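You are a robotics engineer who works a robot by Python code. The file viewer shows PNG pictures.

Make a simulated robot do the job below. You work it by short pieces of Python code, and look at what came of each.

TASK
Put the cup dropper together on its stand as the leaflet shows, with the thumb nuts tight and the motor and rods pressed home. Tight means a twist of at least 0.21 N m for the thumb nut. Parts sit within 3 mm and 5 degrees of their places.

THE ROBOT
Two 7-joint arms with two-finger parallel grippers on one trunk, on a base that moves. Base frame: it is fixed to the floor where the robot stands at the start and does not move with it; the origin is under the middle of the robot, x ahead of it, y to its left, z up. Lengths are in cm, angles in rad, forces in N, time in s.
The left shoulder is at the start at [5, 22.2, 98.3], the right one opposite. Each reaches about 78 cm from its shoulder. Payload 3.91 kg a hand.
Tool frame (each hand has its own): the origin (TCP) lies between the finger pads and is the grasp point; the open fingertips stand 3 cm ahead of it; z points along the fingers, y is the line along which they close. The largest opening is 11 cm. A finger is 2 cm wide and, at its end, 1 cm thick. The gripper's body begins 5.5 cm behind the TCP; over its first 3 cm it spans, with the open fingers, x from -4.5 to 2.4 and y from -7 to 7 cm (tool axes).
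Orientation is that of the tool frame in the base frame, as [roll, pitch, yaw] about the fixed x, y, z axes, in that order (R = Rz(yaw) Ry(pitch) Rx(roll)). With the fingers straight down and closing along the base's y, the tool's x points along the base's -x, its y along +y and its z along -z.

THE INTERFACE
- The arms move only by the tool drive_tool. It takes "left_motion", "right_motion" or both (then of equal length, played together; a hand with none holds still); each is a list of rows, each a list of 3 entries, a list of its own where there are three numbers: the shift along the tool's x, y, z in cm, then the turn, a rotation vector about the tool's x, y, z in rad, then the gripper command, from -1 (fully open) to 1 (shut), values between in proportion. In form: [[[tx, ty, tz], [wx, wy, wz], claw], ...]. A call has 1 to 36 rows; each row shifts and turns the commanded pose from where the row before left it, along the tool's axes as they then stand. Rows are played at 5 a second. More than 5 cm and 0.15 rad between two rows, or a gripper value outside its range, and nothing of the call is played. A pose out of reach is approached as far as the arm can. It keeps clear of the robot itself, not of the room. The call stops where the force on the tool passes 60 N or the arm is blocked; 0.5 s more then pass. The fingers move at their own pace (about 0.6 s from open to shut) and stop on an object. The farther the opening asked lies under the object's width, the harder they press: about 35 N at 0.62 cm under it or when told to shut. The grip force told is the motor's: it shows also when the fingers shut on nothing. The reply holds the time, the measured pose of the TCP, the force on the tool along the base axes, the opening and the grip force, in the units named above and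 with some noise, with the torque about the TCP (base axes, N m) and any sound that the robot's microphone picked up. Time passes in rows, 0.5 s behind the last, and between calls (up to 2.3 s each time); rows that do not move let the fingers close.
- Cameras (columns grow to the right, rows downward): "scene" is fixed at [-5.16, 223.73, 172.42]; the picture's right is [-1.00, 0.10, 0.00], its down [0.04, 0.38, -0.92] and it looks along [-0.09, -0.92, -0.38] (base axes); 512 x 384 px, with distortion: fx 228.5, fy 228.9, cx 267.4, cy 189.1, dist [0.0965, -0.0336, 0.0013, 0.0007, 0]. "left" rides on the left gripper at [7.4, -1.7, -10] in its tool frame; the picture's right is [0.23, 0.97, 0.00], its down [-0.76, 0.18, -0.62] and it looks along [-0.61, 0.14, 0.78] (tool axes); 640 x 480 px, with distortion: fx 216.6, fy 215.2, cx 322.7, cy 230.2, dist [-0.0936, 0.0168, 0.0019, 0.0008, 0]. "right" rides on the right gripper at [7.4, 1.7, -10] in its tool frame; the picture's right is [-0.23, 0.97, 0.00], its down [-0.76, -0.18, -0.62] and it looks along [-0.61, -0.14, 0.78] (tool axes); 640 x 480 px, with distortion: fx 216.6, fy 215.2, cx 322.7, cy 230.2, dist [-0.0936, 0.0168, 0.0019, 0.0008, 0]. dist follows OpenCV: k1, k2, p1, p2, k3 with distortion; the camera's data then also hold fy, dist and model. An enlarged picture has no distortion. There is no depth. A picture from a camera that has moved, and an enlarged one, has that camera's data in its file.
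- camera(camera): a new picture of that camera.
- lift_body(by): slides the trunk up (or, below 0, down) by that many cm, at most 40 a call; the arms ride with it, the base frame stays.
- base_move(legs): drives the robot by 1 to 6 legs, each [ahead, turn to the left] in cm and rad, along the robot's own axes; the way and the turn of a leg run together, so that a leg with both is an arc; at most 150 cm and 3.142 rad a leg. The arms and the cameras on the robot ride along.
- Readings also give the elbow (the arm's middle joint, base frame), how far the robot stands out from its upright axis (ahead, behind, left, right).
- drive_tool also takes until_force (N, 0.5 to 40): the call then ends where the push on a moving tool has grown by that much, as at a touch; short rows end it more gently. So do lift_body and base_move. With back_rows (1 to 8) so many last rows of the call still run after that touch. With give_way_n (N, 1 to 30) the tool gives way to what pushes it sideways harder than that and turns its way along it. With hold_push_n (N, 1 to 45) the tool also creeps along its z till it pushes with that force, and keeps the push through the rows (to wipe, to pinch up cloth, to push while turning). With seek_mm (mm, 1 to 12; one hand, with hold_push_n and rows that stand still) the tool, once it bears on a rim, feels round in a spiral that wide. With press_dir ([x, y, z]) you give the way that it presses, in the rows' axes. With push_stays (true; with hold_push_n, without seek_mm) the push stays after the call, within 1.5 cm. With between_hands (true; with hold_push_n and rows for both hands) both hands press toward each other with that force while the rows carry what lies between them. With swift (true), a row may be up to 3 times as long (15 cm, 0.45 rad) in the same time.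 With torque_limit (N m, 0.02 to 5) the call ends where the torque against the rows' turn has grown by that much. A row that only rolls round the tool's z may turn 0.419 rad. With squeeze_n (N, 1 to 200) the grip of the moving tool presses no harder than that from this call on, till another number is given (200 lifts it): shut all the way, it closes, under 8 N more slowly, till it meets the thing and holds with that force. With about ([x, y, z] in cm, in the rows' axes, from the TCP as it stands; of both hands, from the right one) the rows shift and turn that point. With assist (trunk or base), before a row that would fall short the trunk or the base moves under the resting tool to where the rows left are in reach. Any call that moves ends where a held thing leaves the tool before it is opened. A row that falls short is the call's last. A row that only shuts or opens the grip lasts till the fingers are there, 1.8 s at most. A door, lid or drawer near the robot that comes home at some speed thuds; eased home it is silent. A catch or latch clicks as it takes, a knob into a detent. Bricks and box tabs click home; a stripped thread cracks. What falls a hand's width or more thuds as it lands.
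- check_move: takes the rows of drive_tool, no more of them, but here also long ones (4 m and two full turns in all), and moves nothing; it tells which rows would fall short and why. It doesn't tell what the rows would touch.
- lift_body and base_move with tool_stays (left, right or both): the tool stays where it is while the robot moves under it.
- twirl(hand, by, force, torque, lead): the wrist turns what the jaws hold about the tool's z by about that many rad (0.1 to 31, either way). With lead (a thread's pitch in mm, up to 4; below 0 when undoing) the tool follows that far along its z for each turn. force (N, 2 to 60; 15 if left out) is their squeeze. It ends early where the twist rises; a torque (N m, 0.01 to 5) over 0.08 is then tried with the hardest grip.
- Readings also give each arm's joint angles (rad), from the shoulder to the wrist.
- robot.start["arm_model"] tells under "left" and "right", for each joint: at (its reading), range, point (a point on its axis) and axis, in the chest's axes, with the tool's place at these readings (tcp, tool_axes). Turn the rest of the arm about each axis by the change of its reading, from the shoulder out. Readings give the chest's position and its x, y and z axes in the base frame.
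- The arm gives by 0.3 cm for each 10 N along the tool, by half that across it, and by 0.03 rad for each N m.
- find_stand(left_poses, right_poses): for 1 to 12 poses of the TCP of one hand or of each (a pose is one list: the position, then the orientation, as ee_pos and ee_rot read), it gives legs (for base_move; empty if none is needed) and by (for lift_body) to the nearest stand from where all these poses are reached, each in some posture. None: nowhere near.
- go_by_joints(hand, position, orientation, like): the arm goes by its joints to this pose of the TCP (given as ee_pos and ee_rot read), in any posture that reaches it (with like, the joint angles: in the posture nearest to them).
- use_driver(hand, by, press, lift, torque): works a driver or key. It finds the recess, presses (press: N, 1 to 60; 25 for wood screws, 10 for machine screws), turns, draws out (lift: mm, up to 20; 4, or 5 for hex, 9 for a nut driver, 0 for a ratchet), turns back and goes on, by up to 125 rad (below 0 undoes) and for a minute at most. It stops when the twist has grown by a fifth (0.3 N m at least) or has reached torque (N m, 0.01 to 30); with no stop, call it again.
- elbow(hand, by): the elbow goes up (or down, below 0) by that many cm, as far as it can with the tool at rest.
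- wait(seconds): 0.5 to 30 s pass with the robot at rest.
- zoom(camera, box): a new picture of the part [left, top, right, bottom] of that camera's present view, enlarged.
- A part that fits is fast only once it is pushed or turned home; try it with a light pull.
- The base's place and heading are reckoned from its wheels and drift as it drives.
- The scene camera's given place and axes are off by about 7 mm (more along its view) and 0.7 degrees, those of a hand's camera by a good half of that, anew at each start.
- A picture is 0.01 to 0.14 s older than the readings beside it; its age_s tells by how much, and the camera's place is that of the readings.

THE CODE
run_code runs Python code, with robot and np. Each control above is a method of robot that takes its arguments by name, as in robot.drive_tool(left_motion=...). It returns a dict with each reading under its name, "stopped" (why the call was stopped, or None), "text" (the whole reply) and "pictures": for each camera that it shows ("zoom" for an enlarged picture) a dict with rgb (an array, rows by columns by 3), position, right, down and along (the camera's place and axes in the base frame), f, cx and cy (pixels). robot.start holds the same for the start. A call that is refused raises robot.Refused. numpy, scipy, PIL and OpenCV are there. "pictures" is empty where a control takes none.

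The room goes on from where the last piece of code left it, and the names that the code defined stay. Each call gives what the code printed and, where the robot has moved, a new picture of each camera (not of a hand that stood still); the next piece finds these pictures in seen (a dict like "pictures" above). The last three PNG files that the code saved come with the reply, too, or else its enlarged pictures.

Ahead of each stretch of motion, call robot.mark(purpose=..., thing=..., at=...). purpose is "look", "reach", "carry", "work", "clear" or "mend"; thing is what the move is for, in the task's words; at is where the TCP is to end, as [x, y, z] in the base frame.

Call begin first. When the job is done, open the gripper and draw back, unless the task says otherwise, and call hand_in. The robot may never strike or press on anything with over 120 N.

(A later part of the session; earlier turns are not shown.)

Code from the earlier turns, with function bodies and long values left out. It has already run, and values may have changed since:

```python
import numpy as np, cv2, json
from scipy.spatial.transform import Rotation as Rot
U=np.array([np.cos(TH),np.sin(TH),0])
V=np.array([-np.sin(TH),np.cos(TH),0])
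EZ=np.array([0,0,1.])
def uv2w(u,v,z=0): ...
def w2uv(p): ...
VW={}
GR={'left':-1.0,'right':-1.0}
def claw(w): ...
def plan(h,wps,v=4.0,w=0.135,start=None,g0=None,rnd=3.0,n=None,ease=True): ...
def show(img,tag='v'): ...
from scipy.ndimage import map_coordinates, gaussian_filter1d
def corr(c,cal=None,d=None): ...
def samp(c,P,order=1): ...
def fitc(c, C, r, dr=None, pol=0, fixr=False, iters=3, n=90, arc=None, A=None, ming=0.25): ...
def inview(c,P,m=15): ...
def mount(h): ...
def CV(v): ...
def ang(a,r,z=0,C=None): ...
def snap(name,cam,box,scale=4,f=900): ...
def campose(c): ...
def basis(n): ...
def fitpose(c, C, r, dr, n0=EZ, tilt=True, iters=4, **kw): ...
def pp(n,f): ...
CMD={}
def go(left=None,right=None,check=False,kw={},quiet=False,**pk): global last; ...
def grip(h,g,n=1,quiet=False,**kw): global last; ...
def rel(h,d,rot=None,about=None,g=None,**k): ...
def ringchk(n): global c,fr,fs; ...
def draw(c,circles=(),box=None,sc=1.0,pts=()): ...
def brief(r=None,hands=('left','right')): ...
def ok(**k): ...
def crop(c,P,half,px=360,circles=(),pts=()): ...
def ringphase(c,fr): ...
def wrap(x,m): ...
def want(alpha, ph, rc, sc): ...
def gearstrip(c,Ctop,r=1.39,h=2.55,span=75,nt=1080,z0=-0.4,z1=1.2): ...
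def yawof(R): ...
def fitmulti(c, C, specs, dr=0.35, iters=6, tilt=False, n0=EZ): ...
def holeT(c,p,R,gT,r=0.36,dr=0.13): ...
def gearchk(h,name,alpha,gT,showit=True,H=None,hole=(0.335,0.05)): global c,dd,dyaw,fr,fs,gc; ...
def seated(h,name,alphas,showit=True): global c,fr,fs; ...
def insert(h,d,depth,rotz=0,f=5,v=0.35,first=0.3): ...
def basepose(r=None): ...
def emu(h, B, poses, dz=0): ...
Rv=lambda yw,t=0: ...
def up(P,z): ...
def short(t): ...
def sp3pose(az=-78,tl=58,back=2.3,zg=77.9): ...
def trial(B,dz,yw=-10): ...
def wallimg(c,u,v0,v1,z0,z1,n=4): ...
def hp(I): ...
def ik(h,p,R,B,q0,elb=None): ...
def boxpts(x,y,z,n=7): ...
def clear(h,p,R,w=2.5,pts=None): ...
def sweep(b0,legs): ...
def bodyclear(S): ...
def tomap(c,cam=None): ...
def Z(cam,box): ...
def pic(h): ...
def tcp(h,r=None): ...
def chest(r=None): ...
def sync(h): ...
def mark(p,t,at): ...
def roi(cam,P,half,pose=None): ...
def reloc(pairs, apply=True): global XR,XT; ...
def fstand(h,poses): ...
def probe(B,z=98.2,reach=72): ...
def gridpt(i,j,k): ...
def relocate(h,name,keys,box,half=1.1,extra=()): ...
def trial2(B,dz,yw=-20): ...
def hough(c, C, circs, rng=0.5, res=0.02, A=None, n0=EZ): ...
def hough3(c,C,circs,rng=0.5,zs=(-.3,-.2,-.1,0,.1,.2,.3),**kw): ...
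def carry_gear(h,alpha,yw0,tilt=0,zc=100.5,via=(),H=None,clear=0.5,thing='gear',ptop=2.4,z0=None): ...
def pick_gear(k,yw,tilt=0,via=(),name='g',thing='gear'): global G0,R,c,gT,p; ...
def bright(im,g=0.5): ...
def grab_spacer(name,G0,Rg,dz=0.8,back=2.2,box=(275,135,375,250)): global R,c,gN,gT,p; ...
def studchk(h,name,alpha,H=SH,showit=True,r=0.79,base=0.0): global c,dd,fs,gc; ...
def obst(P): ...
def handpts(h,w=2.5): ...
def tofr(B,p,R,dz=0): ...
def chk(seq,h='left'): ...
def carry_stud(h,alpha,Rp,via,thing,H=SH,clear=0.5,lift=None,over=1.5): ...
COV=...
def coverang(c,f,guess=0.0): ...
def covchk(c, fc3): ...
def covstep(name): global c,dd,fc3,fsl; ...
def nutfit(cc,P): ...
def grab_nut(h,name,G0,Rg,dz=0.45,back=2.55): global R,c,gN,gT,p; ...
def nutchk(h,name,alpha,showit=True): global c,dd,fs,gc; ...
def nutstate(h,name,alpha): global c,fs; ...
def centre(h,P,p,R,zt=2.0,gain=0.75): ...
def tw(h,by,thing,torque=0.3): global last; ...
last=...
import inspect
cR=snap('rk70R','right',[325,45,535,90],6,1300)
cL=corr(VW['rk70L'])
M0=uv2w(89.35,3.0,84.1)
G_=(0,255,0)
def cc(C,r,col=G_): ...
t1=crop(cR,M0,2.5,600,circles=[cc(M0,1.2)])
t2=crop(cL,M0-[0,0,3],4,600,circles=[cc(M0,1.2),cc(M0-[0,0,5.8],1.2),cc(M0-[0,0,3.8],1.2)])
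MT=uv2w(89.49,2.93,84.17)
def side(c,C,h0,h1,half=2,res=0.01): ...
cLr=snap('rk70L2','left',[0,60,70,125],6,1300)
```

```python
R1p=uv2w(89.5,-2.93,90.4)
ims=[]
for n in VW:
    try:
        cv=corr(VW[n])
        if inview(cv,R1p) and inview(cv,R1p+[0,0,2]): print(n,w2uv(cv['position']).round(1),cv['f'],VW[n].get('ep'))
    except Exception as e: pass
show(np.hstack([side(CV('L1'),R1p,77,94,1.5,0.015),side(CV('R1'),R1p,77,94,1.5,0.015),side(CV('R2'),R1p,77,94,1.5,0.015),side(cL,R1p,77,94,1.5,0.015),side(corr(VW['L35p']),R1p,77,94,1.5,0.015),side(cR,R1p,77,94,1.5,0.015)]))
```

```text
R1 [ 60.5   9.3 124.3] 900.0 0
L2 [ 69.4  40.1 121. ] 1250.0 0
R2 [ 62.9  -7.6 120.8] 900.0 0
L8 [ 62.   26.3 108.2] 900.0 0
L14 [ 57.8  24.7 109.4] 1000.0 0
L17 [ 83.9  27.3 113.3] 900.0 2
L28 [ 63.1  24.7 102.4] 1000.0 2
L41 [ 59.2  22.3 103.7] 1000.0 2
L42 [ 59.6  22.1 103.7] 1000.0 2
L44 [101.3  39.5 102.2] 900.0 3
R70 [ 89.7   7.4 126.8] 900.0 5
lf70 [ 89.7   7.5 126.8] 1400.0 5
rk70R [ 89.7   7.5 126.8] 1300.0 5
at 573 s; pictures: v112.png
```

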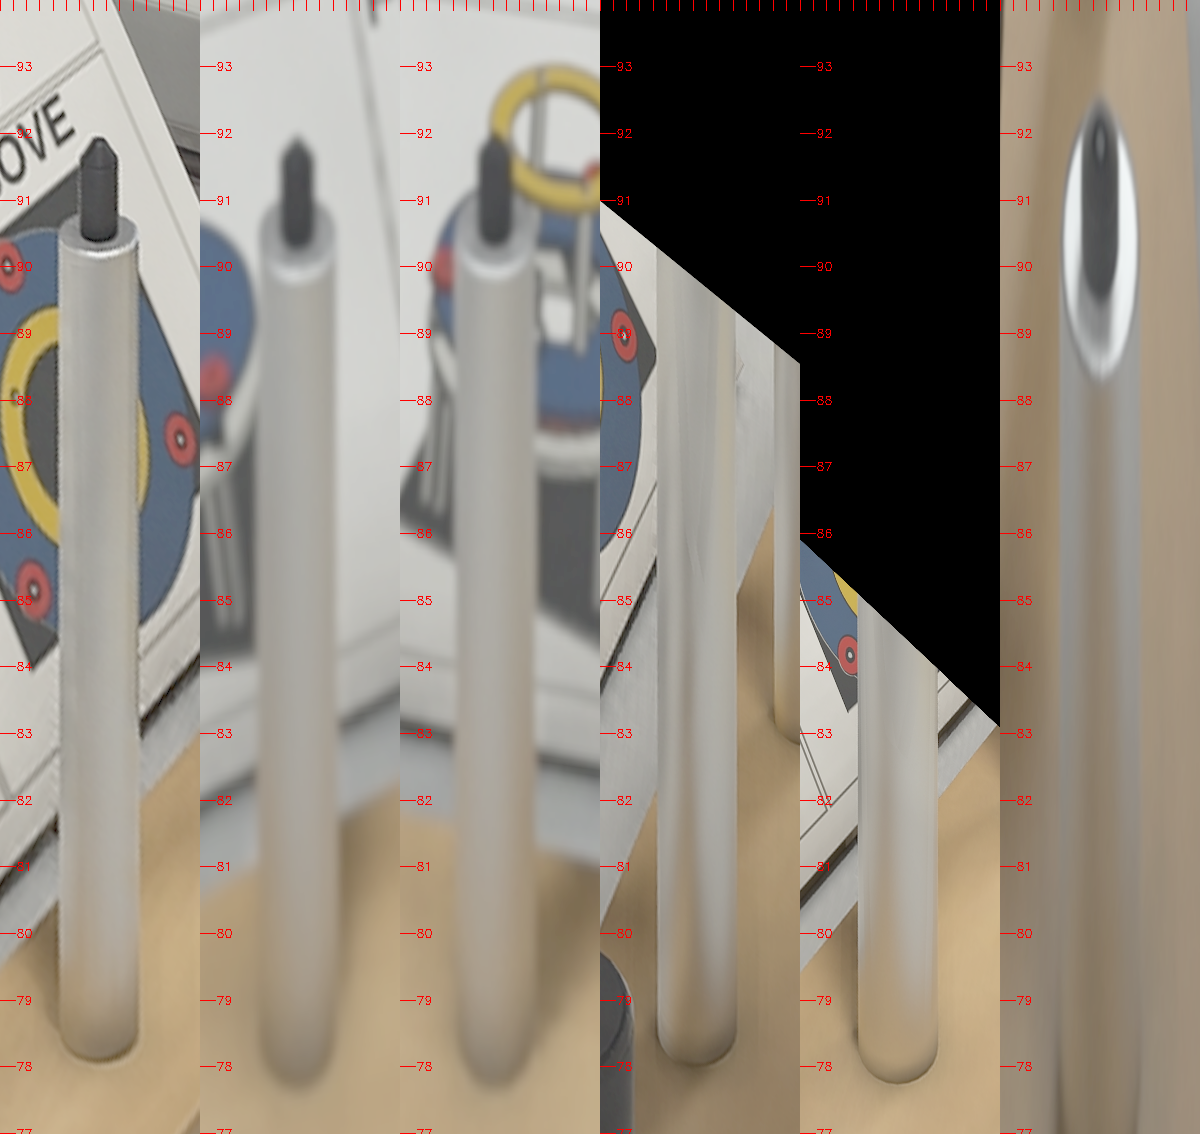

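```python
RODS=[fitc(cR,uv2w(89.5,v,90.5),0.56,0.15,pol=-1)['C'] for v in (-2.9,-8.7,-14.5,-20.3)]
print([w2uv(x).round(2) for x in RODS])
CAMP={'left':(np.array([7.4,-1.7,-10]),np.array([[0.23,0.97,0],[-0.76,0.18,-0.62],[-0.61,0.14,0.78]])),'right':(np.array([7.4,1.7,-10]),np.array([[-0.23,0.97,0],[-0.76,-0.18,-0.62],[-0.61,-0.14,0.78]]))}
def rawpx(h,p,R,P):
    o,A=CAMP[h]; X=((np.atleast_2d(P)-p)@R-o)@A.T; x=X[:,:2]/X[:,2:]; r2=(x**2).sum(1,keepdims=True)
    return x*(1-0.0936*r2+0.0168*r2**2)*[216.6,215.2]+[322.7,230.2]
CC0=uv2w(69.37,20.13,93.07)
TG=np.array([ang(a,5.286,93.07,CC0) for a in (45,135,225,315)]+[ang(180,6,94,CC0)]+[ang(a,5.286,106.5,CC0) for a in (45,135,225,315)])
print(w2uv(TG[0]))
for (u,v,z,yw,roll) in [(76,42,103,0,35),(76,42,105,-20,40),(74,42,106,-30,45),(76,43,106,-20,50)]:
    R=Rot.from_rotvec(-np.radians(roll)*U).as_matrix()@Rv(yw); p=uv2w(u,v,z)
    print((u,v,z,yw,roll),'cam',w2uv(p+R@CAMP['left'][0]).round(1),'z',(R[:,2]@np.c_[U,V,EZ]).round(2)); print(rawpx('left',p,R,TG).round().astype(int).tolist())
    ok(left=[(p,R,None)])
```

```text
[array([89.5 , -2.91, 90.5 ]), array([89.51, -8.71, 90.5 ]), array([ 89.53, -14.52,  90.5 ]), array([ 89.55, -20.31,  90.5 ])]
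[73.108 23.868 93.07 ]
(76, 42, 103, 0, 35) cam [ 68.6  46.3 112.2] z [ 0.   -0.57 -0.82]
[[251, 96], [256, 16], [212, 11], [214, 83], [225, -19], [111, 94], [32, -96], [-20, -105], [79, 74]]
36 rows: left hand would fall short: row 9, 10, 11, 12, 13, 14, 15, 16, 17, 18, 19, 20, 35, 36 (row 9: joint 4 at its end (1 is at the shoulder); short by 3.6 cm and 0.017 rad; no clear posture reaches the last pose from here; with assist the robot looks for a place from which the rows are in reach)

(76, 42, 105, -20, 40) cam [ 68.5  49.1 112.1] z [ 0.   -0.64 -0.77]
[[273, 117], [257, 50], [226, 60], [242, 117], [228, 33], [169, 153], [125, 64], [112, 76], [151, 147]]
35 rows: left hand would fall short: row 8, 9, 10, 11, 12, 13, 14, 15, 16, 17, 18, 19, 20, 21, 22, 23, 24, 25, 26, 27, 28, 29, 30, 31, 32, 33, 34 (row 8: joint 4 at its end (1 is at the shoulder); short by 1.7 cm and 0.017 rad; no clear posture reaches the last pose from here; with assist the robot looks for a place from which the rows are in reach)

(74, 42, 106, -30, 45) cam [ 66.7  50.6 111.5] z [ 0.   -0.71 -0.71]
[[296, 133], [274, 75], [248, 87], [269, 135], [247, 65], [211, 181], [169, 115], [160, 122], [195, 175]]
36 rows: left hand would fall short: row 8, 9, 10, 11, 12, 13, 14, 15, 16, 17, 18, 19, 20, 21, 22, 23, 24, 25, 26, 27, 28, 29, 30, 31, 32, 33, 34, 35, 36 (row 8: joint 4 at its end (1 is at the shoulder); short by 2.0 cm and 0.017 rad; no clear posture reaches the last pose from here; with assist the robot looks for a place from which the rows are in reach)

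(76, 43, 106, -20, 50) cam [ 68.5  51.3 111.7] z [ 0.   -0.77 -0.64]
[[303, 111], [293, 45], [264, 54], [276, 109], [267, 30], [206, 138], [175, 59], [165, 69], [192, 132]]
35 rows: left hand would fall short: row 8, 9, 10, 11, 12, 13, 14, 15, 16, 17, 18, 19, 20, 21, 22, 23, 24, 25, 26, 27, 28, 29, 30, 31, 32, 33, 34 (row 8: joint 4 at its end (1 is at the shoulder); short by 2.0 cm and 0.017 rad; no clear posture reaches the last pose from here; with assist the robot looks for a place from which the rows are in reach)
at 573 s; pictures: scene
```

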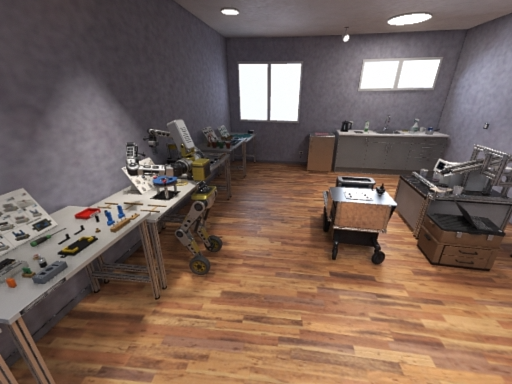

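```python
for h in CMD: print(h,w2uv(CMD[h][0]).round(2),yawof(CMD[h][1]))
for h in ('left','right'): print(h,w2uv(tcp(h)[0]).round(2),yawof(tcp(h)[1]))
print(Rv(0).round(2), GR)
print(p, w2uv(p))
```

```text
left [164.4   22.69 203.04] 3.695952065716729
left [ 82.61  37.75 109.24] 3.801736617801863
right [ 82.89   7.85 117.02] -169.86334992598256
[[-0.97  0.24  0.  ]
 [ 0.24  0.97  0.  ]
 [ 0.    0.   -1.  ]] {'left': 0.22363636363636374, 'right': 0.21272727272727276}
[ 84.184  23.197 106.   ] [ 76.  43. 106.]
at 573 s; pictures: none, as the robot has not moved
```

```python
import types
names=set()
for k,fn in list(globals().items()):
    if isinstance(fn,types.FunctionType):
        def rec(co):
            s=set(co.co_names)
            for x in co.co_consts:
                if isinstance(x,types.CodeType): s|=rec(x)
            return s
        used=rec(fn.__code__)&{'CAMP','cc','side','TG','MT','M0','R1p','G_','RODS','CC0','rawpx','cR','cL','a','b','c','f','z','u','v','R','p','r','im','box','prs','t1','t2','cv','n','nm','cam','ims','cLr','k','fn','h','yw','roll','os'}
        if used: print(k,used)
```

```text
mount {'MT'}
ringchk {'c'}
gearchk {'c'}
seated {'c'}
pick_gear {'c', 'p', 'R'}
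grab_spacer {'c', 'p', 'R'}
studchk {'c'}
covstep {'c'}
grab_nut {'c', 'p', 'R'}
nutchk {'c'}
nutstate {'c'}
rawpx {'CAMP'}
at 573 s; pictures: none, as the robot has not moved
```

```python
import linecache
src=inspect.getsourcefile(mount) or mount.__code__.co_filename
L=linecache.getlines(mount.__code__.co_filename); print(''.join(L[:25]))
```

```text
at 573 s; pictures: none, as the robot has not moved
```

```python
MOT=uv2w(89.49,2.93,84.17)
import re
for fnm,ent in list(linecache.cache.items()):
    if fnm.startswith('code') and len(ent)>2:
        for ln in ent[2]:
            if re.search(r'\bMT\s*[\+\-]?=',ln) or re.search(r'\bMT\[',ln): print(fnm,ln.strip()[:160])
MT=np.array([7.37,1.7,-10.02])
CMD.clear(); sync('left'); sync('right')
for h in CMD: print(h,w2uv(CMD[h][0]).round(2),yawof(CMD[h][1]), w2uv(tcp(h)[0]).round(2))
for (u,v,z,yw,roll) in [(76,42,103,0,35),(76,42,105,-20,40),(74,42,106,-30,45),(76,43,106,-20,50),(78,44,107,-20,45)]:
    R=Rot.from_rotvec(-np.radians(roll)*U).as_matrix()@Rv(yw); p=uv2w(u,v,z)
    print((u,v,z,yw,roll),'cam',w2uv(p+R@CAMP['left'][0]).round(1),'z',(R[:,2]@np.c_[U,V,EZ]).round(2)); print(rawpx('left',p,R,TG).round().astype(int).tolist())
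    print(ok(left=[(p,R,None)]))
```

```text
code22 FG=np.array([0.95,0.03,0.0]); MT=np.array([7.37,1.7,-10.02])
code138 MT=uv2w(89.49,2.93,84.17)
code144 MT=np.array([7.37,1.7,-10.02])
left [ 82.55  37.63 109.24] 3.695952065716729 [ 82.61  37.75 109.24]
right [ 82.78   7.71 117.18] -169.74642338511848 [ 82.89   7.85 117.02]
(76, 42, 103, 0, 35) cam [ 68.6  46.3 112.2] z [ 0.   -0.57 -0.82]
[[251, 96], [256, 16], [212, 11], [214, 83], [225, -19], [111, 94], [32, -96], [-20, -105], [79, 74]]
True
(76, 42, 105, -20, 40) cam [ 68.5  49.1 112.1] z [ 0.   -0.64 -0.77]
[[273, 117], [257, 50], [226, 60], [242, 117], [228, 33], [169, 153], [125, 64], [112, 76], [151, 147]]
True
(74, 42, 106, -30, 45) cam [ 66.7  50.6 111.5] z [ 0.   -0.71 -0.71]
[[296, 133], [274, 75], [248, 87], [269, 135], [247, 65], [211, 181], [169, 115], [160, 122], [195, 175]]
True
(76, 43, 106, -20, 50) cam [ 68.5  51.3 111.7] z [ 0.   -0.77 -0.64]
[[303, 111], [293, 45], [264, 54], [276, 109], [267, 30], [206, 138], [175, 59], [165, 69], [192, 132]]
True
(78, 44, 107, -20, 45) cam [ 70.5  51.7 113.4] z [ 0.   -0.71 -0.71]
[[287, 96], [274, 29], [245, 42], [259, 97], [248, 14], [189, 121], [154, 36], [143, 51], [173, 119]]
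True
at 573 s; pictures: scene
```

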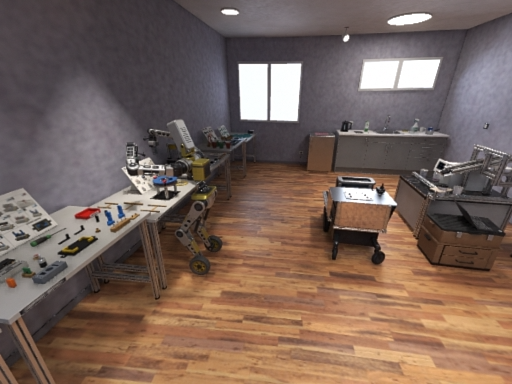

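```python
RLP=Rot.from_rotvec(-np.radians(45)*U).as_matrix()@Rv(-20); PLP=uv2w(77,42,103.5)
print(rawpx('left',PLP,RLP,TG).round().astype(int).tolist())
RM=Rv(270)
print('tool x',(RM[:,0]@np.c_[U,V,EZ]).round(2), clear('right',up(MOT,0)*[1,1,0]+[0,0,85],RM,3.6))
pM=np.r_[MOT[:2],85.0]
wr=[(pM+[0,0,13],RM,claw(3.6)),(pM+[0,0,4.5],RM,None)]
wl=[(PLP,RLP,None)]
print(ok(right=wr+[(pM,RM,None)],left=wl))
```

```text
[[276, 109], [260, 37], [231, 49], [248, 109], [232, 21], [165, 142], [118, 49], [114, 64], [152, 136]]
tool x [0. 1. 0.] {'wall': (28.3, 'body'), 'table': (6.0, 'finger'), 'board': (4.4, 'finger'), 'prop': (4.4, 'finger')}
True
at 573 s; pictures: scene
```

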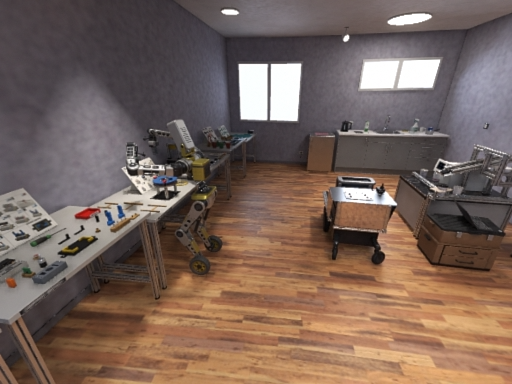

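```python
mark('reach','motor',pM)
go(right=wr,left=wl)
c=snap('R71','right',roi('right',MOT,5),5,1100)
f=fitc(c,MOT,1.04,0.25); print(w2uv(f['C']).round(3),f['r'],f['inl'], 'tcp',w2uv(campose(VW['R71'])[0]).round(2))
show(bright(crop(c,MOT,6,700,circles=[cc(f['C'],f['r'])])))
```

```text
left uv [ 77.1   42.01 103.51] rot [-2.389  0.243  2.63 ] F [0.4, 0.7, 0.6] T [-0.02, 0.01, -0.03] w 4.27 g 0.0 elbow [ 55.  72. 109.] q [ 1.28  1.18 -1.04  1.91 -1.    1.34 -2.78]
right uv [89.51  2.92 89.16] rot [-3.14   0.003  1.311] F [-0.9, 0.5, -0.2] T [0.04, 0.0, -0.01] w 3.54 g 0.1 elbow [ 67. -16. 113.] q [ 1.62  0.62 -1.77  1.38 -1.5   1.42 -0.81]
t 576.0 chest [ 36.91  22.72 111.68] stopped None ['stops so far: 3']
[89.521  2.757 84.17 ] 0.964622285914677 0.6888888888888889 tcp [89.4   2.93 89.2 ]
at 576 s; pictures: scene, right, left, v113.png
```

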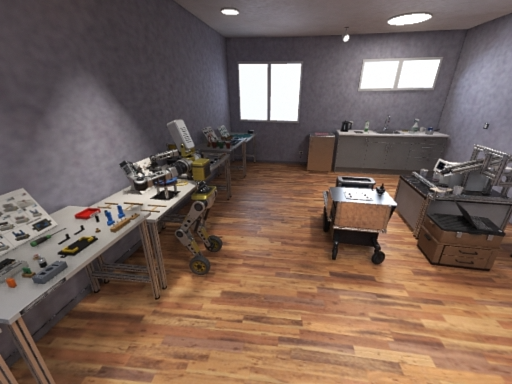

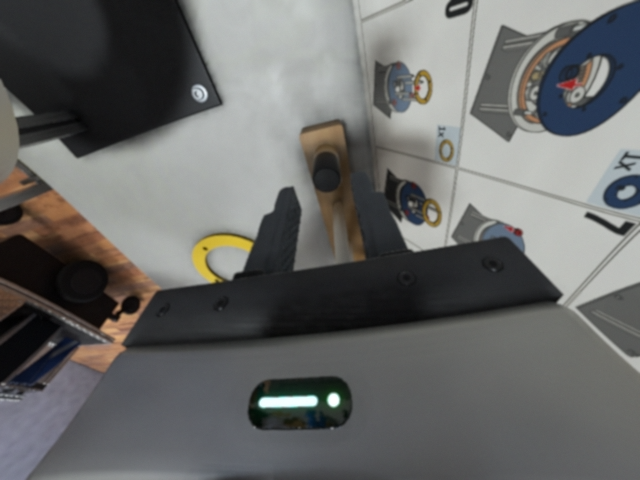

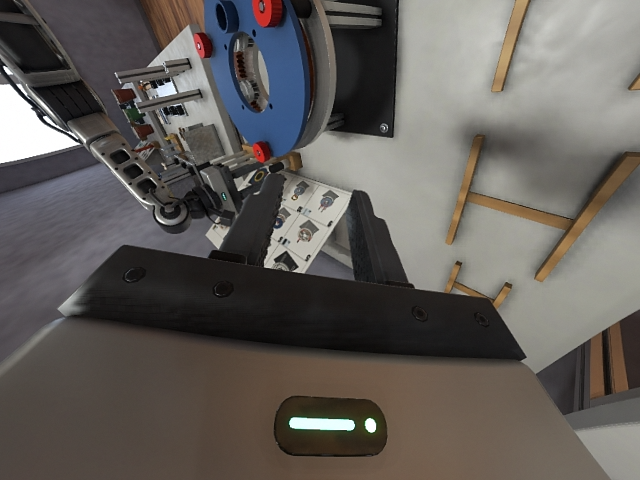

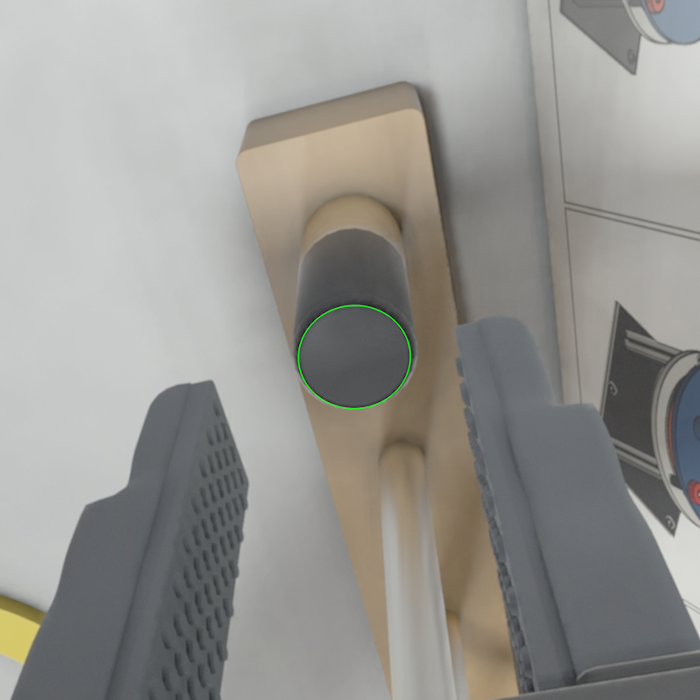

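```python
for i in range(4):
    q=campose(pic('right')); print(w2uv(q[0]).round(3),round(yawof(q[1]),2),(q[1][:,2]@np.c_[U,V,EZ]).round(4))
print(w2uv(CMD['right'][0]))
fb=fitc(c,up(MOT,78.6),1.1,0.2,arc=(np.radians(20),np.radians(160)),fixr=True); print(w2uv(fb['C']).round(3),fb['inl'])
fb=fitc(c,up(MOT,80.7),1.1,0.2,arc=(np.radians(20),np.radians(160)),fixr=True); print(w2uv(fb['C']).round(3),fb['inl'])
show(side(c,up(MOT,80),76,87))
```

```text
[89.404  2.93  89.202] -90.01 [-0.002 -0.003 -1.   ]
[89.404  2.93  89.202] -90.01 [-0.002 -0.003 -1.   ]
[89.404  2.93  89.202] -90.01 [-0.002 -0.003 -1.   ]
[89.404  2.93  89.202] -90.01 [-0.002 -0.003 -1.   ]
[89.49  2.93 89.5 ]
[89.554  2.769 78.6  ] 0.7888888888888889
[89.514  2.714 80.7  ] 0.9555555555555556
at 576 s; pictures: v114.png
```

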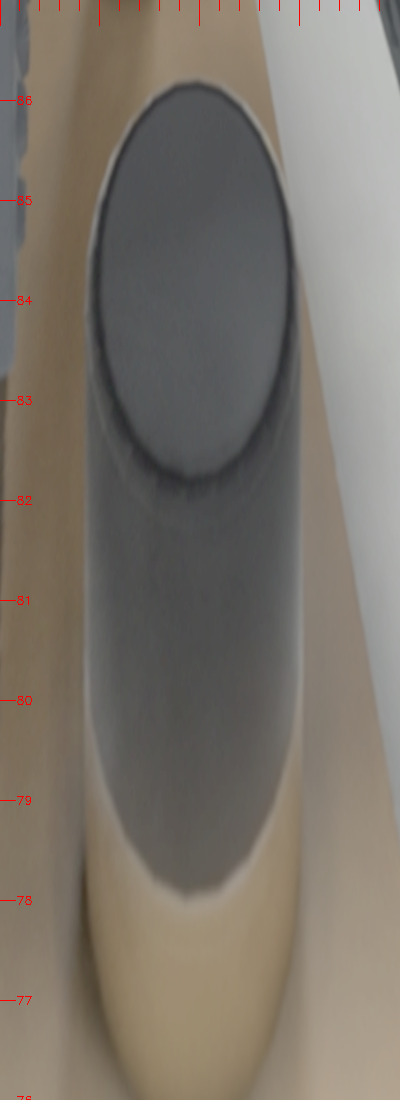

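```python
rel('right',uv2w(0.09,-0.1,-4.25),v=1.5,kw=dict(until_force=6))
if not last['stopped']:
    grip('right',1)
    c=snap('R72','right',roi('right',up(MOT,82),5),5,1100)
    show(bright(c['rgb']))
```

```text
right uv [89.64  2.84 85.27] rot [3.141 0.003 1.311] F [0.5, 1.2, -1.0] T [-0.01, 0.0, -0.01] w 3.54 g 0.0 elbow [ 67. -15. 111.] q [ 1.55  0.6  -1.79  1.35 -1.54  1.34 -0.82]
t 578.2 chest [ 36.91  22.73 111.68] stopped None ['stops so far: 3']
right uv [89.65  2.83 85.26] rot [3.141 0.003 1.311] F [0.6, 0.4, 0.6] T [0.0, 0.0, -0.03] w 2.05 g 35.1 elbow [ 67. -15. 111.] q [ 1.55  0.6  -1.79  1.35 -1.54  1.34 -0.82]
t 578.7 chest [ 36.91  22.73 111.68] stopped None ['stops so far: 3']
at 579 s; pictures: scene, right, v115.png
```

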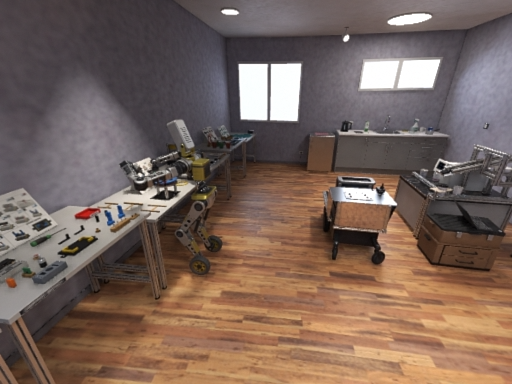

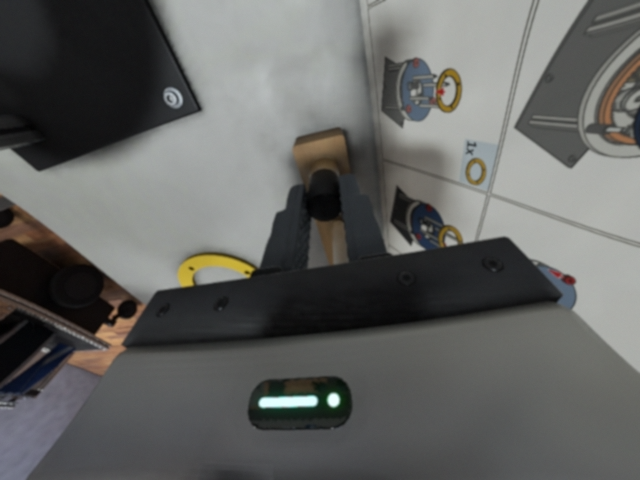

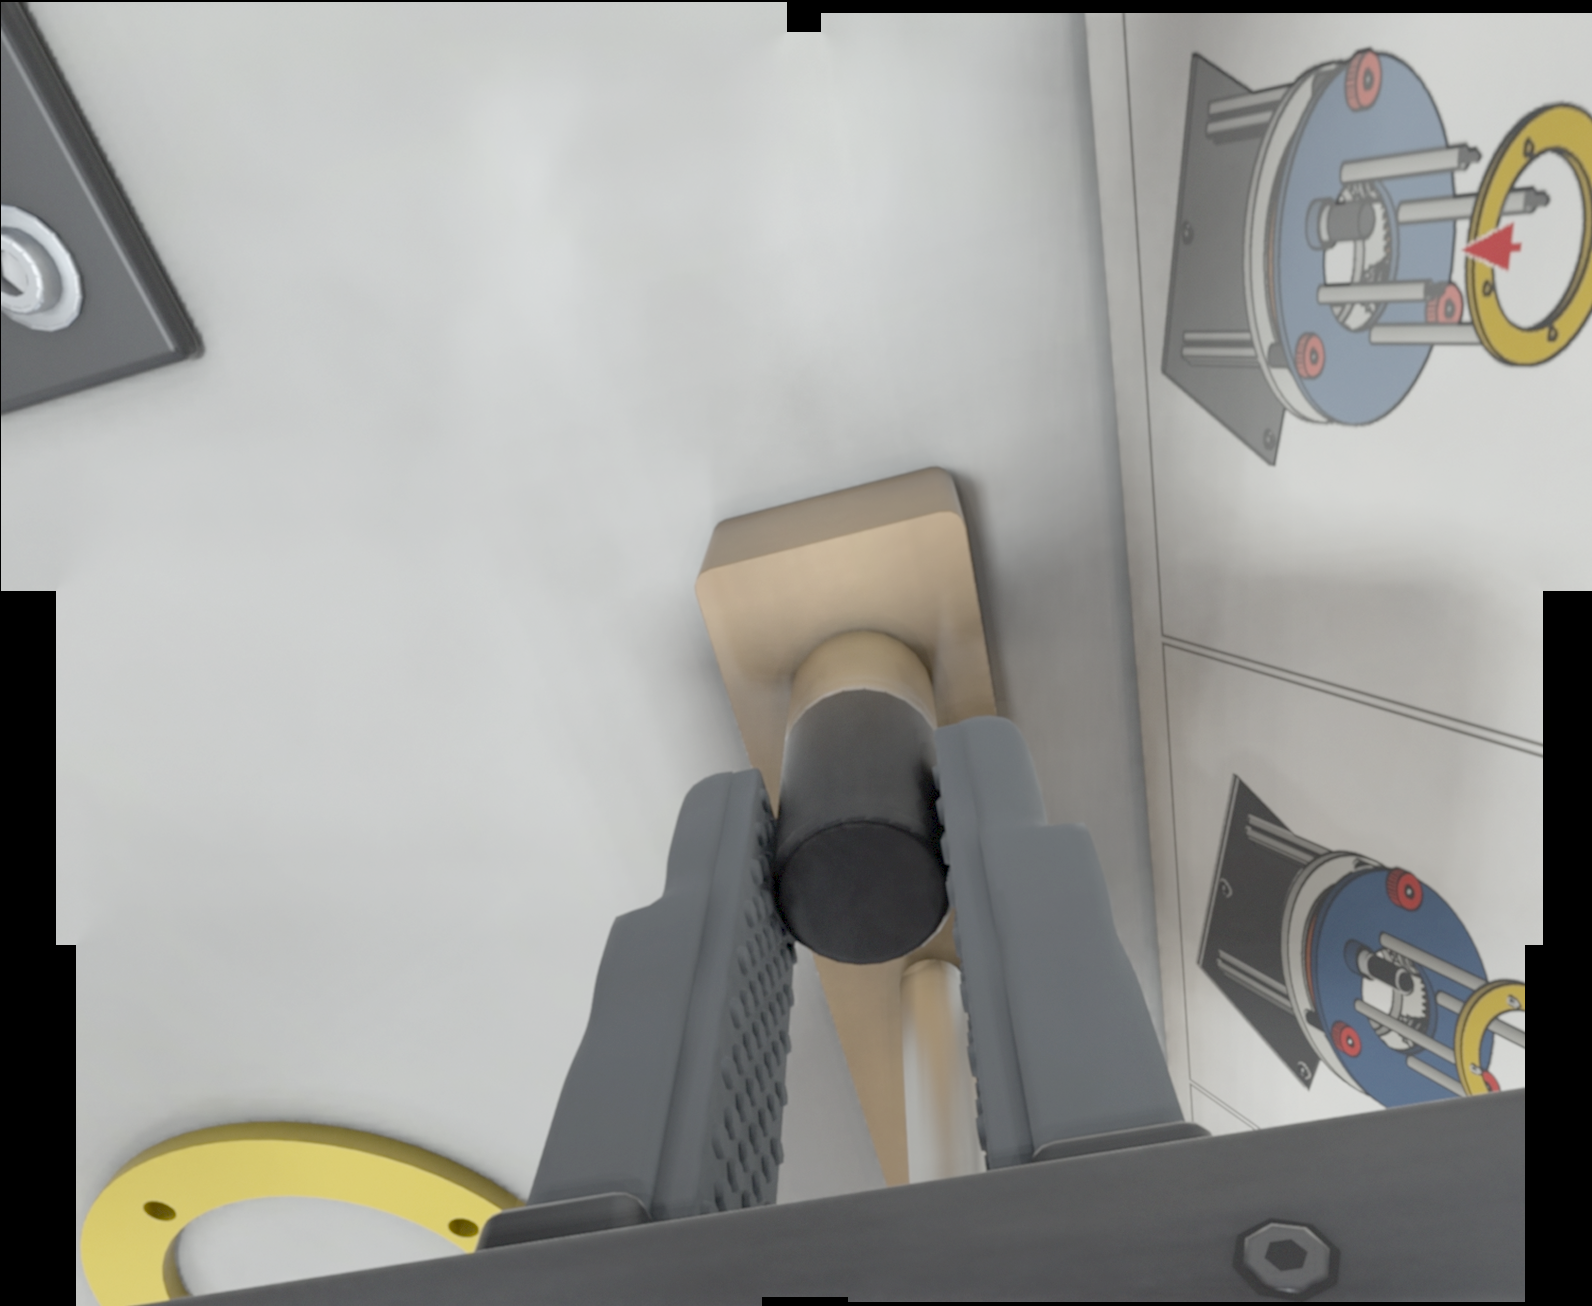

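```python
p,R=campose(VW['R72'])
ft=fitc(c,MOT,0.98,0.2); fm=fitc(c,up(MOT,80.7),1.1,0.2,arc=(np.radians(30),np.radians(150)),fixr=True); fb=fitc(c,up(MOT,78.6),1.1,0.2,arc=(np.radians(20),np.radians(160)),fixr=True)
print('tcp',w2uv(p).round(3))
for f in (ft,fm,fb): print(w2uv(f['C']).round(3),round(f['r'],3),round(f['inl'],2),'tool',((f['C']-p)@R).round(3))
cl=snap('L73','left',[195,0,320,170],6,1300)
f=fitmulti(cl,CC0,COV,0.5); print(w2uv(f['C']).round(3),f['inl'],f['med']); CCL=f['C']
for a_ in (45,135,225,315):
    P=ang(a_,5.286,CCL[2],CCL); g=fitc(cl,P,0.33,0.2,pol=1); d=w2uv(g['C']-CCL); print(a_,w2uv(g['C']).round(3),round(g['r'],3),round(g['inl'],2),'ang',round(np.degrees(np.arctan2(d[1],d[0]))%360,2),'r',round(np.hypot(d[0],d[1]),3))
S=ang(180,6,CCL[2],CCL)
im=crop(cl,S+[0,0,0.6],3,700,circles=[cc(S+[0,0,1.2],1.55),cc(S+[0,0,1.2],1.25),cc(S,1.55,(255,255,0))])
show(np.hstack([bright(np.ascontiguousarray(np.rot90(im,-1))),cv2.resize(np.ascontiguousarray(np.rot90(cl['rgb'],-1)),(900,700))]))
```

```text
tcp [89.538  2.744 85.281]
[89.479  2.872 84.17 ] 1.1 0.33 tool [ 0.131 -0.056  1.111]
[89.508  2.687 80.7  ] 1.1 0.94 tool [-0.046 -0.019  4.581]
[89.556  2.749 78.6  ] 1.1 0.73 tool [0.021 0.033 6.681]
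[69.545 20.037 93.119] [114, 139] 0.0077718382588556345
45 [73.276 23.781 93.119] 0.337 1.0 ang 45.1 r 5.286
135 [65.809 23.772 93.119] 0.338 1.0 ang 135.01 r 5.283
225 [65.816 16.294 93.119] 0.334 1.0 ang 225.11 r 5.283
315 [73.284 16.303 93.119] 0.333 1.0 ang 315.04 r 5.284
at 579 s; pictures: v116.png
```

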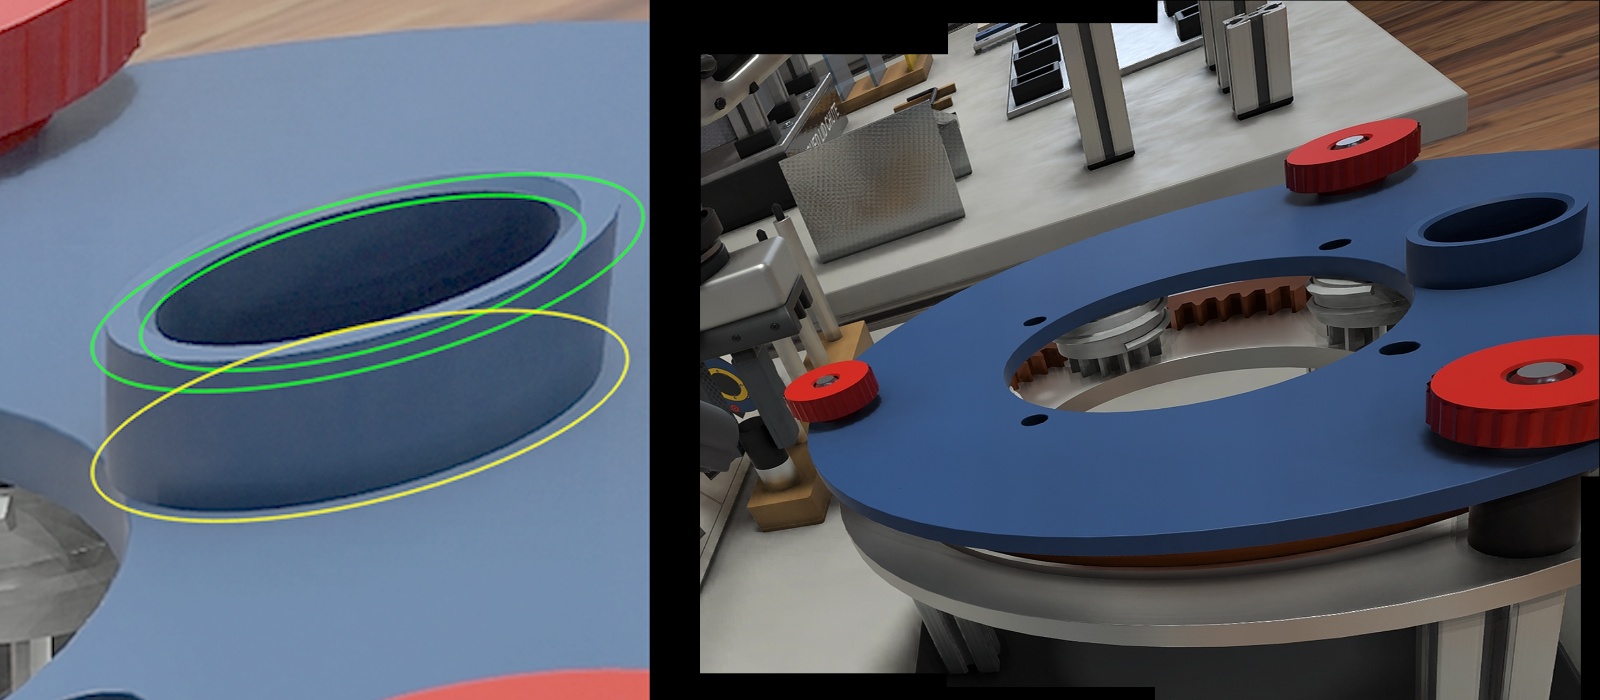

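```python
for dz in (1.25,1.3,1.35,1.4):
    g=fitc(cl,S+[0,0,dz],1.42,0.08,arc=(np.radians(20),np.radians(160))); g2=fitc(cl,S+[0,0,dz],1.42,0.1)
    print(dz,w2uv(g['C']-CCL).round(3),round(g['r'],3),round(g['inl'],2),'|',w2uv(g2['C']-CCL).round(3),round(g2['r'],3),round(g2['inl'],2))
g=fitc(cl,S,1.43,0.12,arc=(np.radians(20),np.radians(150))); print('foot',w2uv(g['C']-CCL).round(3),g['r'],g['inl'])
SK=uv2w(63.45,20.1,93.1)
R180=Rv(180)
p0,R0=CMD['right']
wr=[(p0+[0,0,4.5],R0,None),(up(p0,100)+uv2w(-2,3),Rv(255),None),(uv2w(73,13.5,106),Rv(205),None),(up(SK,105.5),R180,None),(up(SK,103.8),R180,None)]
print(ok(right=wr))
seq=plan('right',wr,start=CMD['right'])
for q,Q,_ in seq: print(w2uv(q).round(1),round(yawof(Q)),'r from stand',round(np.linalg.norm((q-CC0)[:2]),1),'tip z',round(q[2]-9.2,1))
```

```text
1.25 [-6.048 -0.118  1.25 ] 1.557 0.52 | [-6.017  0.034  1.25 ] 1.297 0.39
1.3 [-6.027 -0.222  1.3  ] 1.448 0.99 | [-6.006 -0.109  1.3  ] 1.348 0.5
1.35 [-6.004 -0.124  1.35 ] 1.444 0.98 | [-5.991 -0.008  1.35 ] 1.343 0.51
1.4 [-5.981 -0.024  1.4  ] 1.439 0.98 | [-5.982 -0.021  1.4  ] 1.437 0.46
foot [-5.984 -0.042  0.   ] 1.4445839223454173 1.0
True
[89.6  2.8 87.4] -90 r from stand 26.6 tip z 78.2
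[89.3  3.2 90.9] -92 r from stand 26.1 tip z 81.7
[88.6  4.3 94.7] -97 r from stand 24.9 tip z 85.5
[87.9  5.3 98.1] -103 r from stand 23.7 tip z 88.9
[ 86.5   6.4 100.2] -109 r from stand 21.9 tip z 91.0
[ 84.2   7.6 101.4] -116 r from stand 19.4 tip z 92.2
[ 82.1   8.7 102.3] -124 r from stand 17.1 tip z 93.1
[ 79.9   9.9 103.2] -131 r from stand 14.7 tip z 94.0
[ 77.7  11.  104.1] -139 r from stand 12.4 tip z 94.9
[ 75.6  12.1 104.9] -146 r from stand 10.1 tip z 95.7
[ 73.1  13.5 105.7] -154 r from stand 7.6 tip z 96.5
[ 70.7  15.1 105.9] -161 r from stand 5.2 tip z 96.7
[ 67.9  17.  105.7] -168 r from stand 3.4 tip z 96.5
[ 64.7  19.2 105.5] -176 r from stand 4.8 tip z 96.3
[ 63.5  20.1 104.8] 180 r from stand 5.9 tip z 95.6
[ 63.4  20.1 103.8] 180 r from stand 5.9 tip z 94.6
at 579 s; pictures: scene
```

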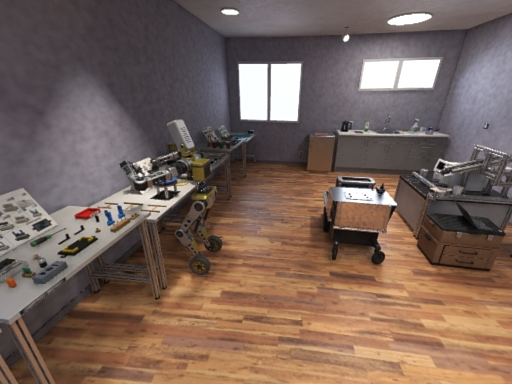

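```python
mark('carry','motor',up(SK,99.8))
rel('right',[0,0,3.5],v=1.5)
Fz=last['right_force'][2] if 'right_force' in last else None
print([k for k in last if 'force' in k])
cl2=snap('L74','left',roi('left',up(MOT,81),6),6,2000)
show(np.hstack([side(cl2,MOT,76,89,4,0.015)]))
```

```text
right uv [89.66  2.73 88.74] rot [-3.141  0.003  1.313] F [-0.5, -0.5, -0.3] T [0.04, 0.05, 0.03] w 2.05 g 35.2 elbow [ 67. -15. 112.] q [ 1.61  0.62 -1.76  1.38 -1.51  1.41 -0.82]
t 579.8 chest [ 36.91  22.73 111.68] stopped None ['stops so far: 3']
['left_wrist_force', 'left_grasp_force', 'right_wrist_force', 'right_grasp_force']
at 580 s; pictures: scene, right, v117.png
```

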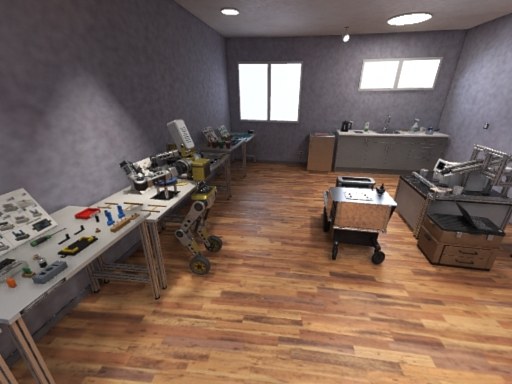

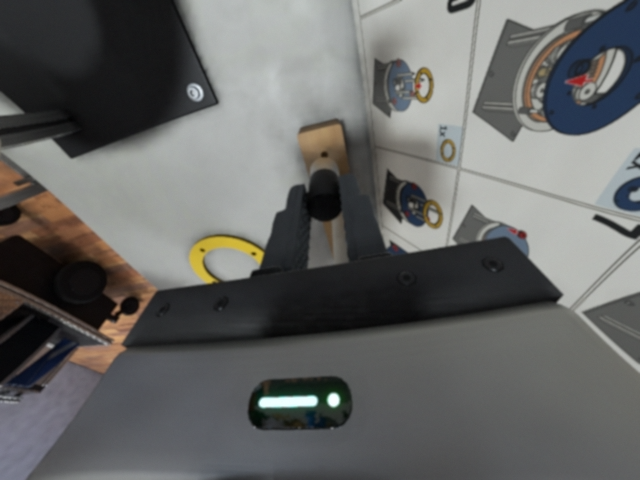

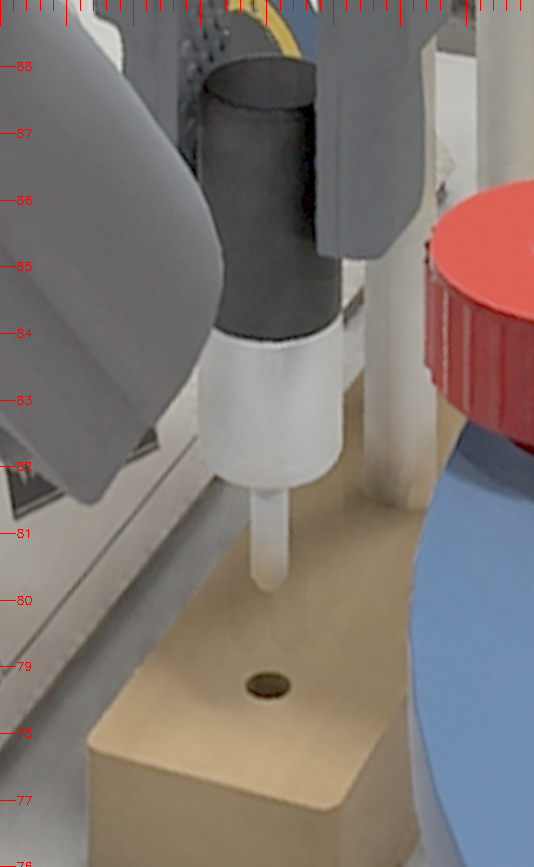

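```python
p0,R0=CMD['right']
wr=[(up(p0,99)+uv2w(-1.5,2.5),Rv(258),None),(uv2w(73,13.5,105.5),Rv(205),None),(up(SK,105.2),R180,None),(up(SK,103.6),R180,None)]
if ok(right=wr): go(right=wr)
c=snap('R73','right',roi('right',SK+[0,0,2],5),6,1300)
cl=snap('L75','left',[170,0,320,170],6,1300)
show(np.hstack([bright(crop(c,SK+[0,0,2.5],3.5,700)),np.ascontiguousarray(np.rot90(bright(crop(cl,SK+[0,0,3],5,700)),-1))]))
```

```text
right uv [ 63.56  20.3  103.27] rot [ 3.141 -0.001 -0.259] F [0.2, 0.0, -1.3] T [-0.01, -0.01, -0.02] w 2.05 g 35.0 elbow [ 65.  -8. 127.] q [ 2.15  0.36 -1.68  2.16 -1.05  1.37  1.72]
t 583.2 chest [ 36.91  22.73 111.64] stopped None ['stops so far: 3']
at 583 s; pictures: scene, right, v118.png
```

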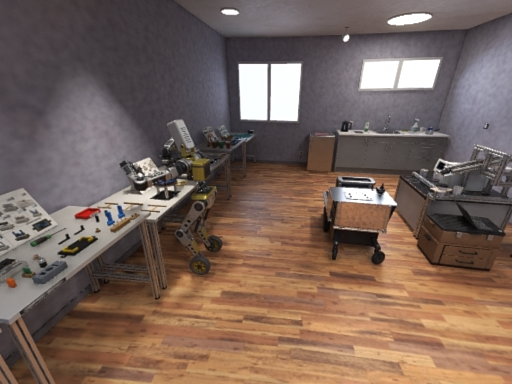

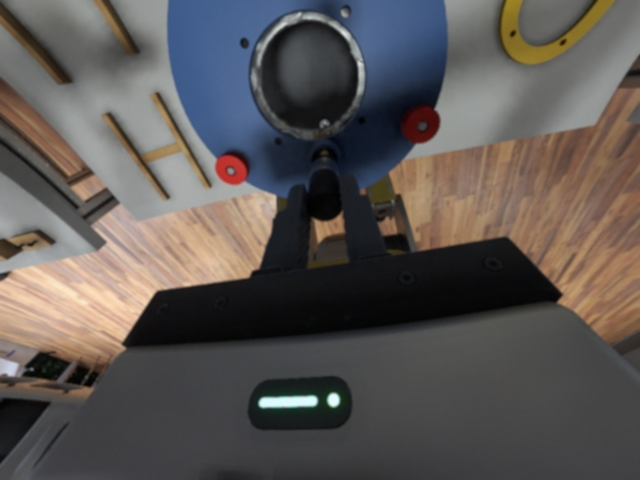

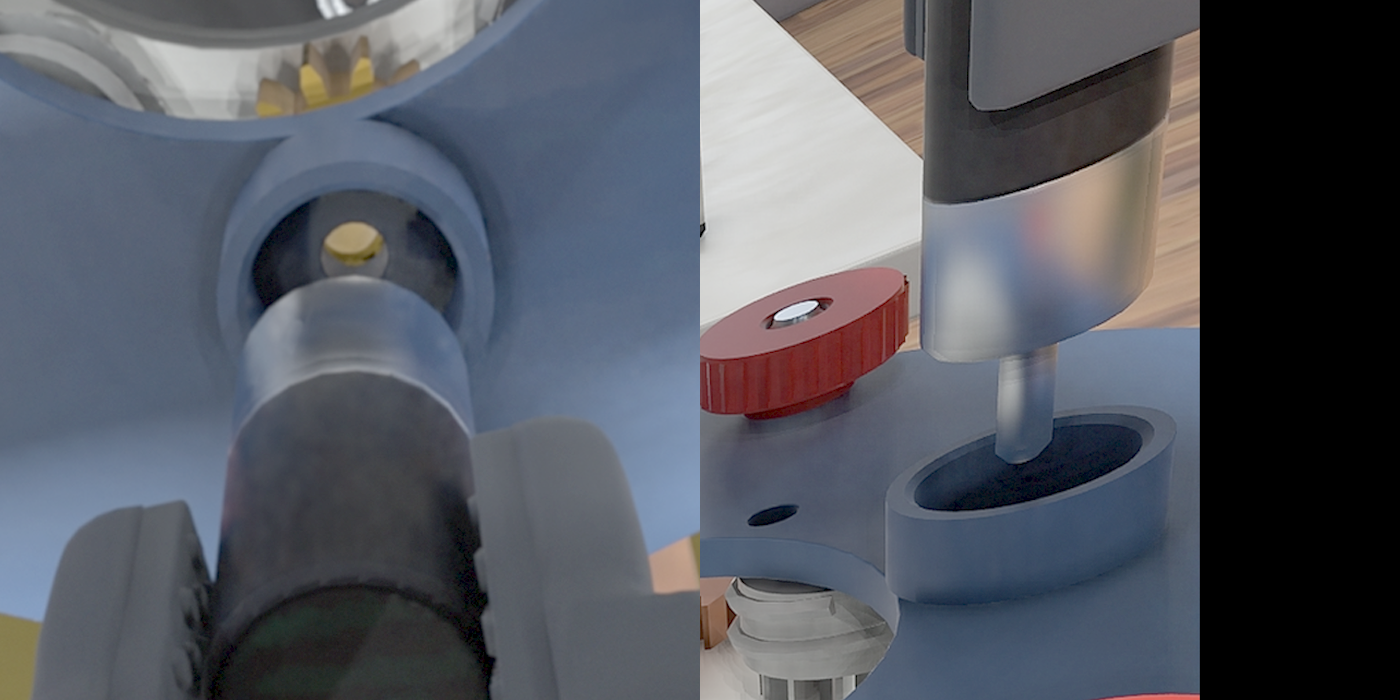

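```python
def lat(c,C,z0,z1,r,dr=0.3,res=0.005,n=25):
    # sideways place of an upright cylinder's outline, in the upright plane through C that faces the camera
    d=C-c['position']; d[2]=0; D=np.linalg.norm(d); d/=D; s=np.cross(d,EZ); rr=r*D/np.sqrt(D*D-r*r)
    zz=np.linspace(z0,z1,n); out=[]
    for sg in (-1,1):
        xx=np.arange(sg*rr-dr,sg*rr+dr,res); P=up(C,0)+zz[:,None,None]*EZ+xx[None,:,None]*s
        I=np.log(np.nan_to_num(samp(c,P)).astype(float)+10); pxs=np.linalg.norm(up(C,z0)-c['position'])/c['f']
        G=np.linalg.norm(gaussian_filter1d(I,max(1,0.8*pxs/res),axis=1,order=1,mode='nearest'),axis=2); G=(G/(G.max(1,keepdims=True)+1e-9)).mean(0)
        out.append(xx[G.argmax()])
    return s,(out[0]+out[1])/2,(out[1]-out[0])/2*r/rr
fR=fitmulti(c,CC0,COV,0.5); CCR=fR['C']; print('cover R',w2uv(CCR).round(3),fR['inl'])
fL=fitmulti(cl,CCL,COV,0.3); CCL=fL['C']; print('cover L',w2uv(CCL).round(3),fL['inl'])
SR=ang(180.05,6,CCR[2],CCR); SL=ang(180.05,6,CCL[2],CCL)
g=fitc(c,SR,0.38,0.12); print('hole R',w2uv(g['C']-SR).round(3),g['r'],g['inl'])
g=fitc(c,SR+[0,0,1.4],1.13,0.1,arc=(-1.6,1.6)); print('sock R',w2uv(g['C']-SR).round(3),g['r'],g['inl'])
for nm,cam,S_ in (('R',c,SR),('L',cl,SL)):
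    for z0,z1,r_ in ((93.3,94.3,1.44),(95.0,96.0,0.3),(96.9,98.3,1.1),(99,100,1.1)):
        s,x,rr=lat(cam,S_,z0,z1,r_,0.25); print(nm,z0,w2uv(s).round(2),round(x,3),round(rr,3))
show(np.hstack([side(c,SR,91,103,2,0.012),side(cl,SL,91,103,2,0.012)]))
```

```text
cover R [69.802 20.016 93.522] [24, 32]
cover L [69.62  20.107 93.107] [94, 123]
hole R [-0.087 -0.02   0.   ] 0.3016328343309769 0.4666666666666667
sock R [-0.155  0.038  1.4  ] 1.17304416594538 0.8222222222222222
R 93.3 [ 0.21  0.98 -0.  ] -0.05 1.391
R 95.0 [ 0.21  0.98 -0.  ] 0.085 0.42
R 96.9 [ 0.21  0.98 -0.  ] -0.078 0.969
R 99 [ 0.21  0.98 -0.  ] 0.035 1.011
L 93.3 [-0.97  0.22  0.  ] 0.095 1.57
L 95.0 [-0.97  0.22  0.  ] 0.073 0.163
L 96.9 [-0.97  0.22  0.  ] -0.045 1.08
L 99 [-0.97  0.22  0.  ] 0.082 1.187
at 583 s; pictures: v119.png
```

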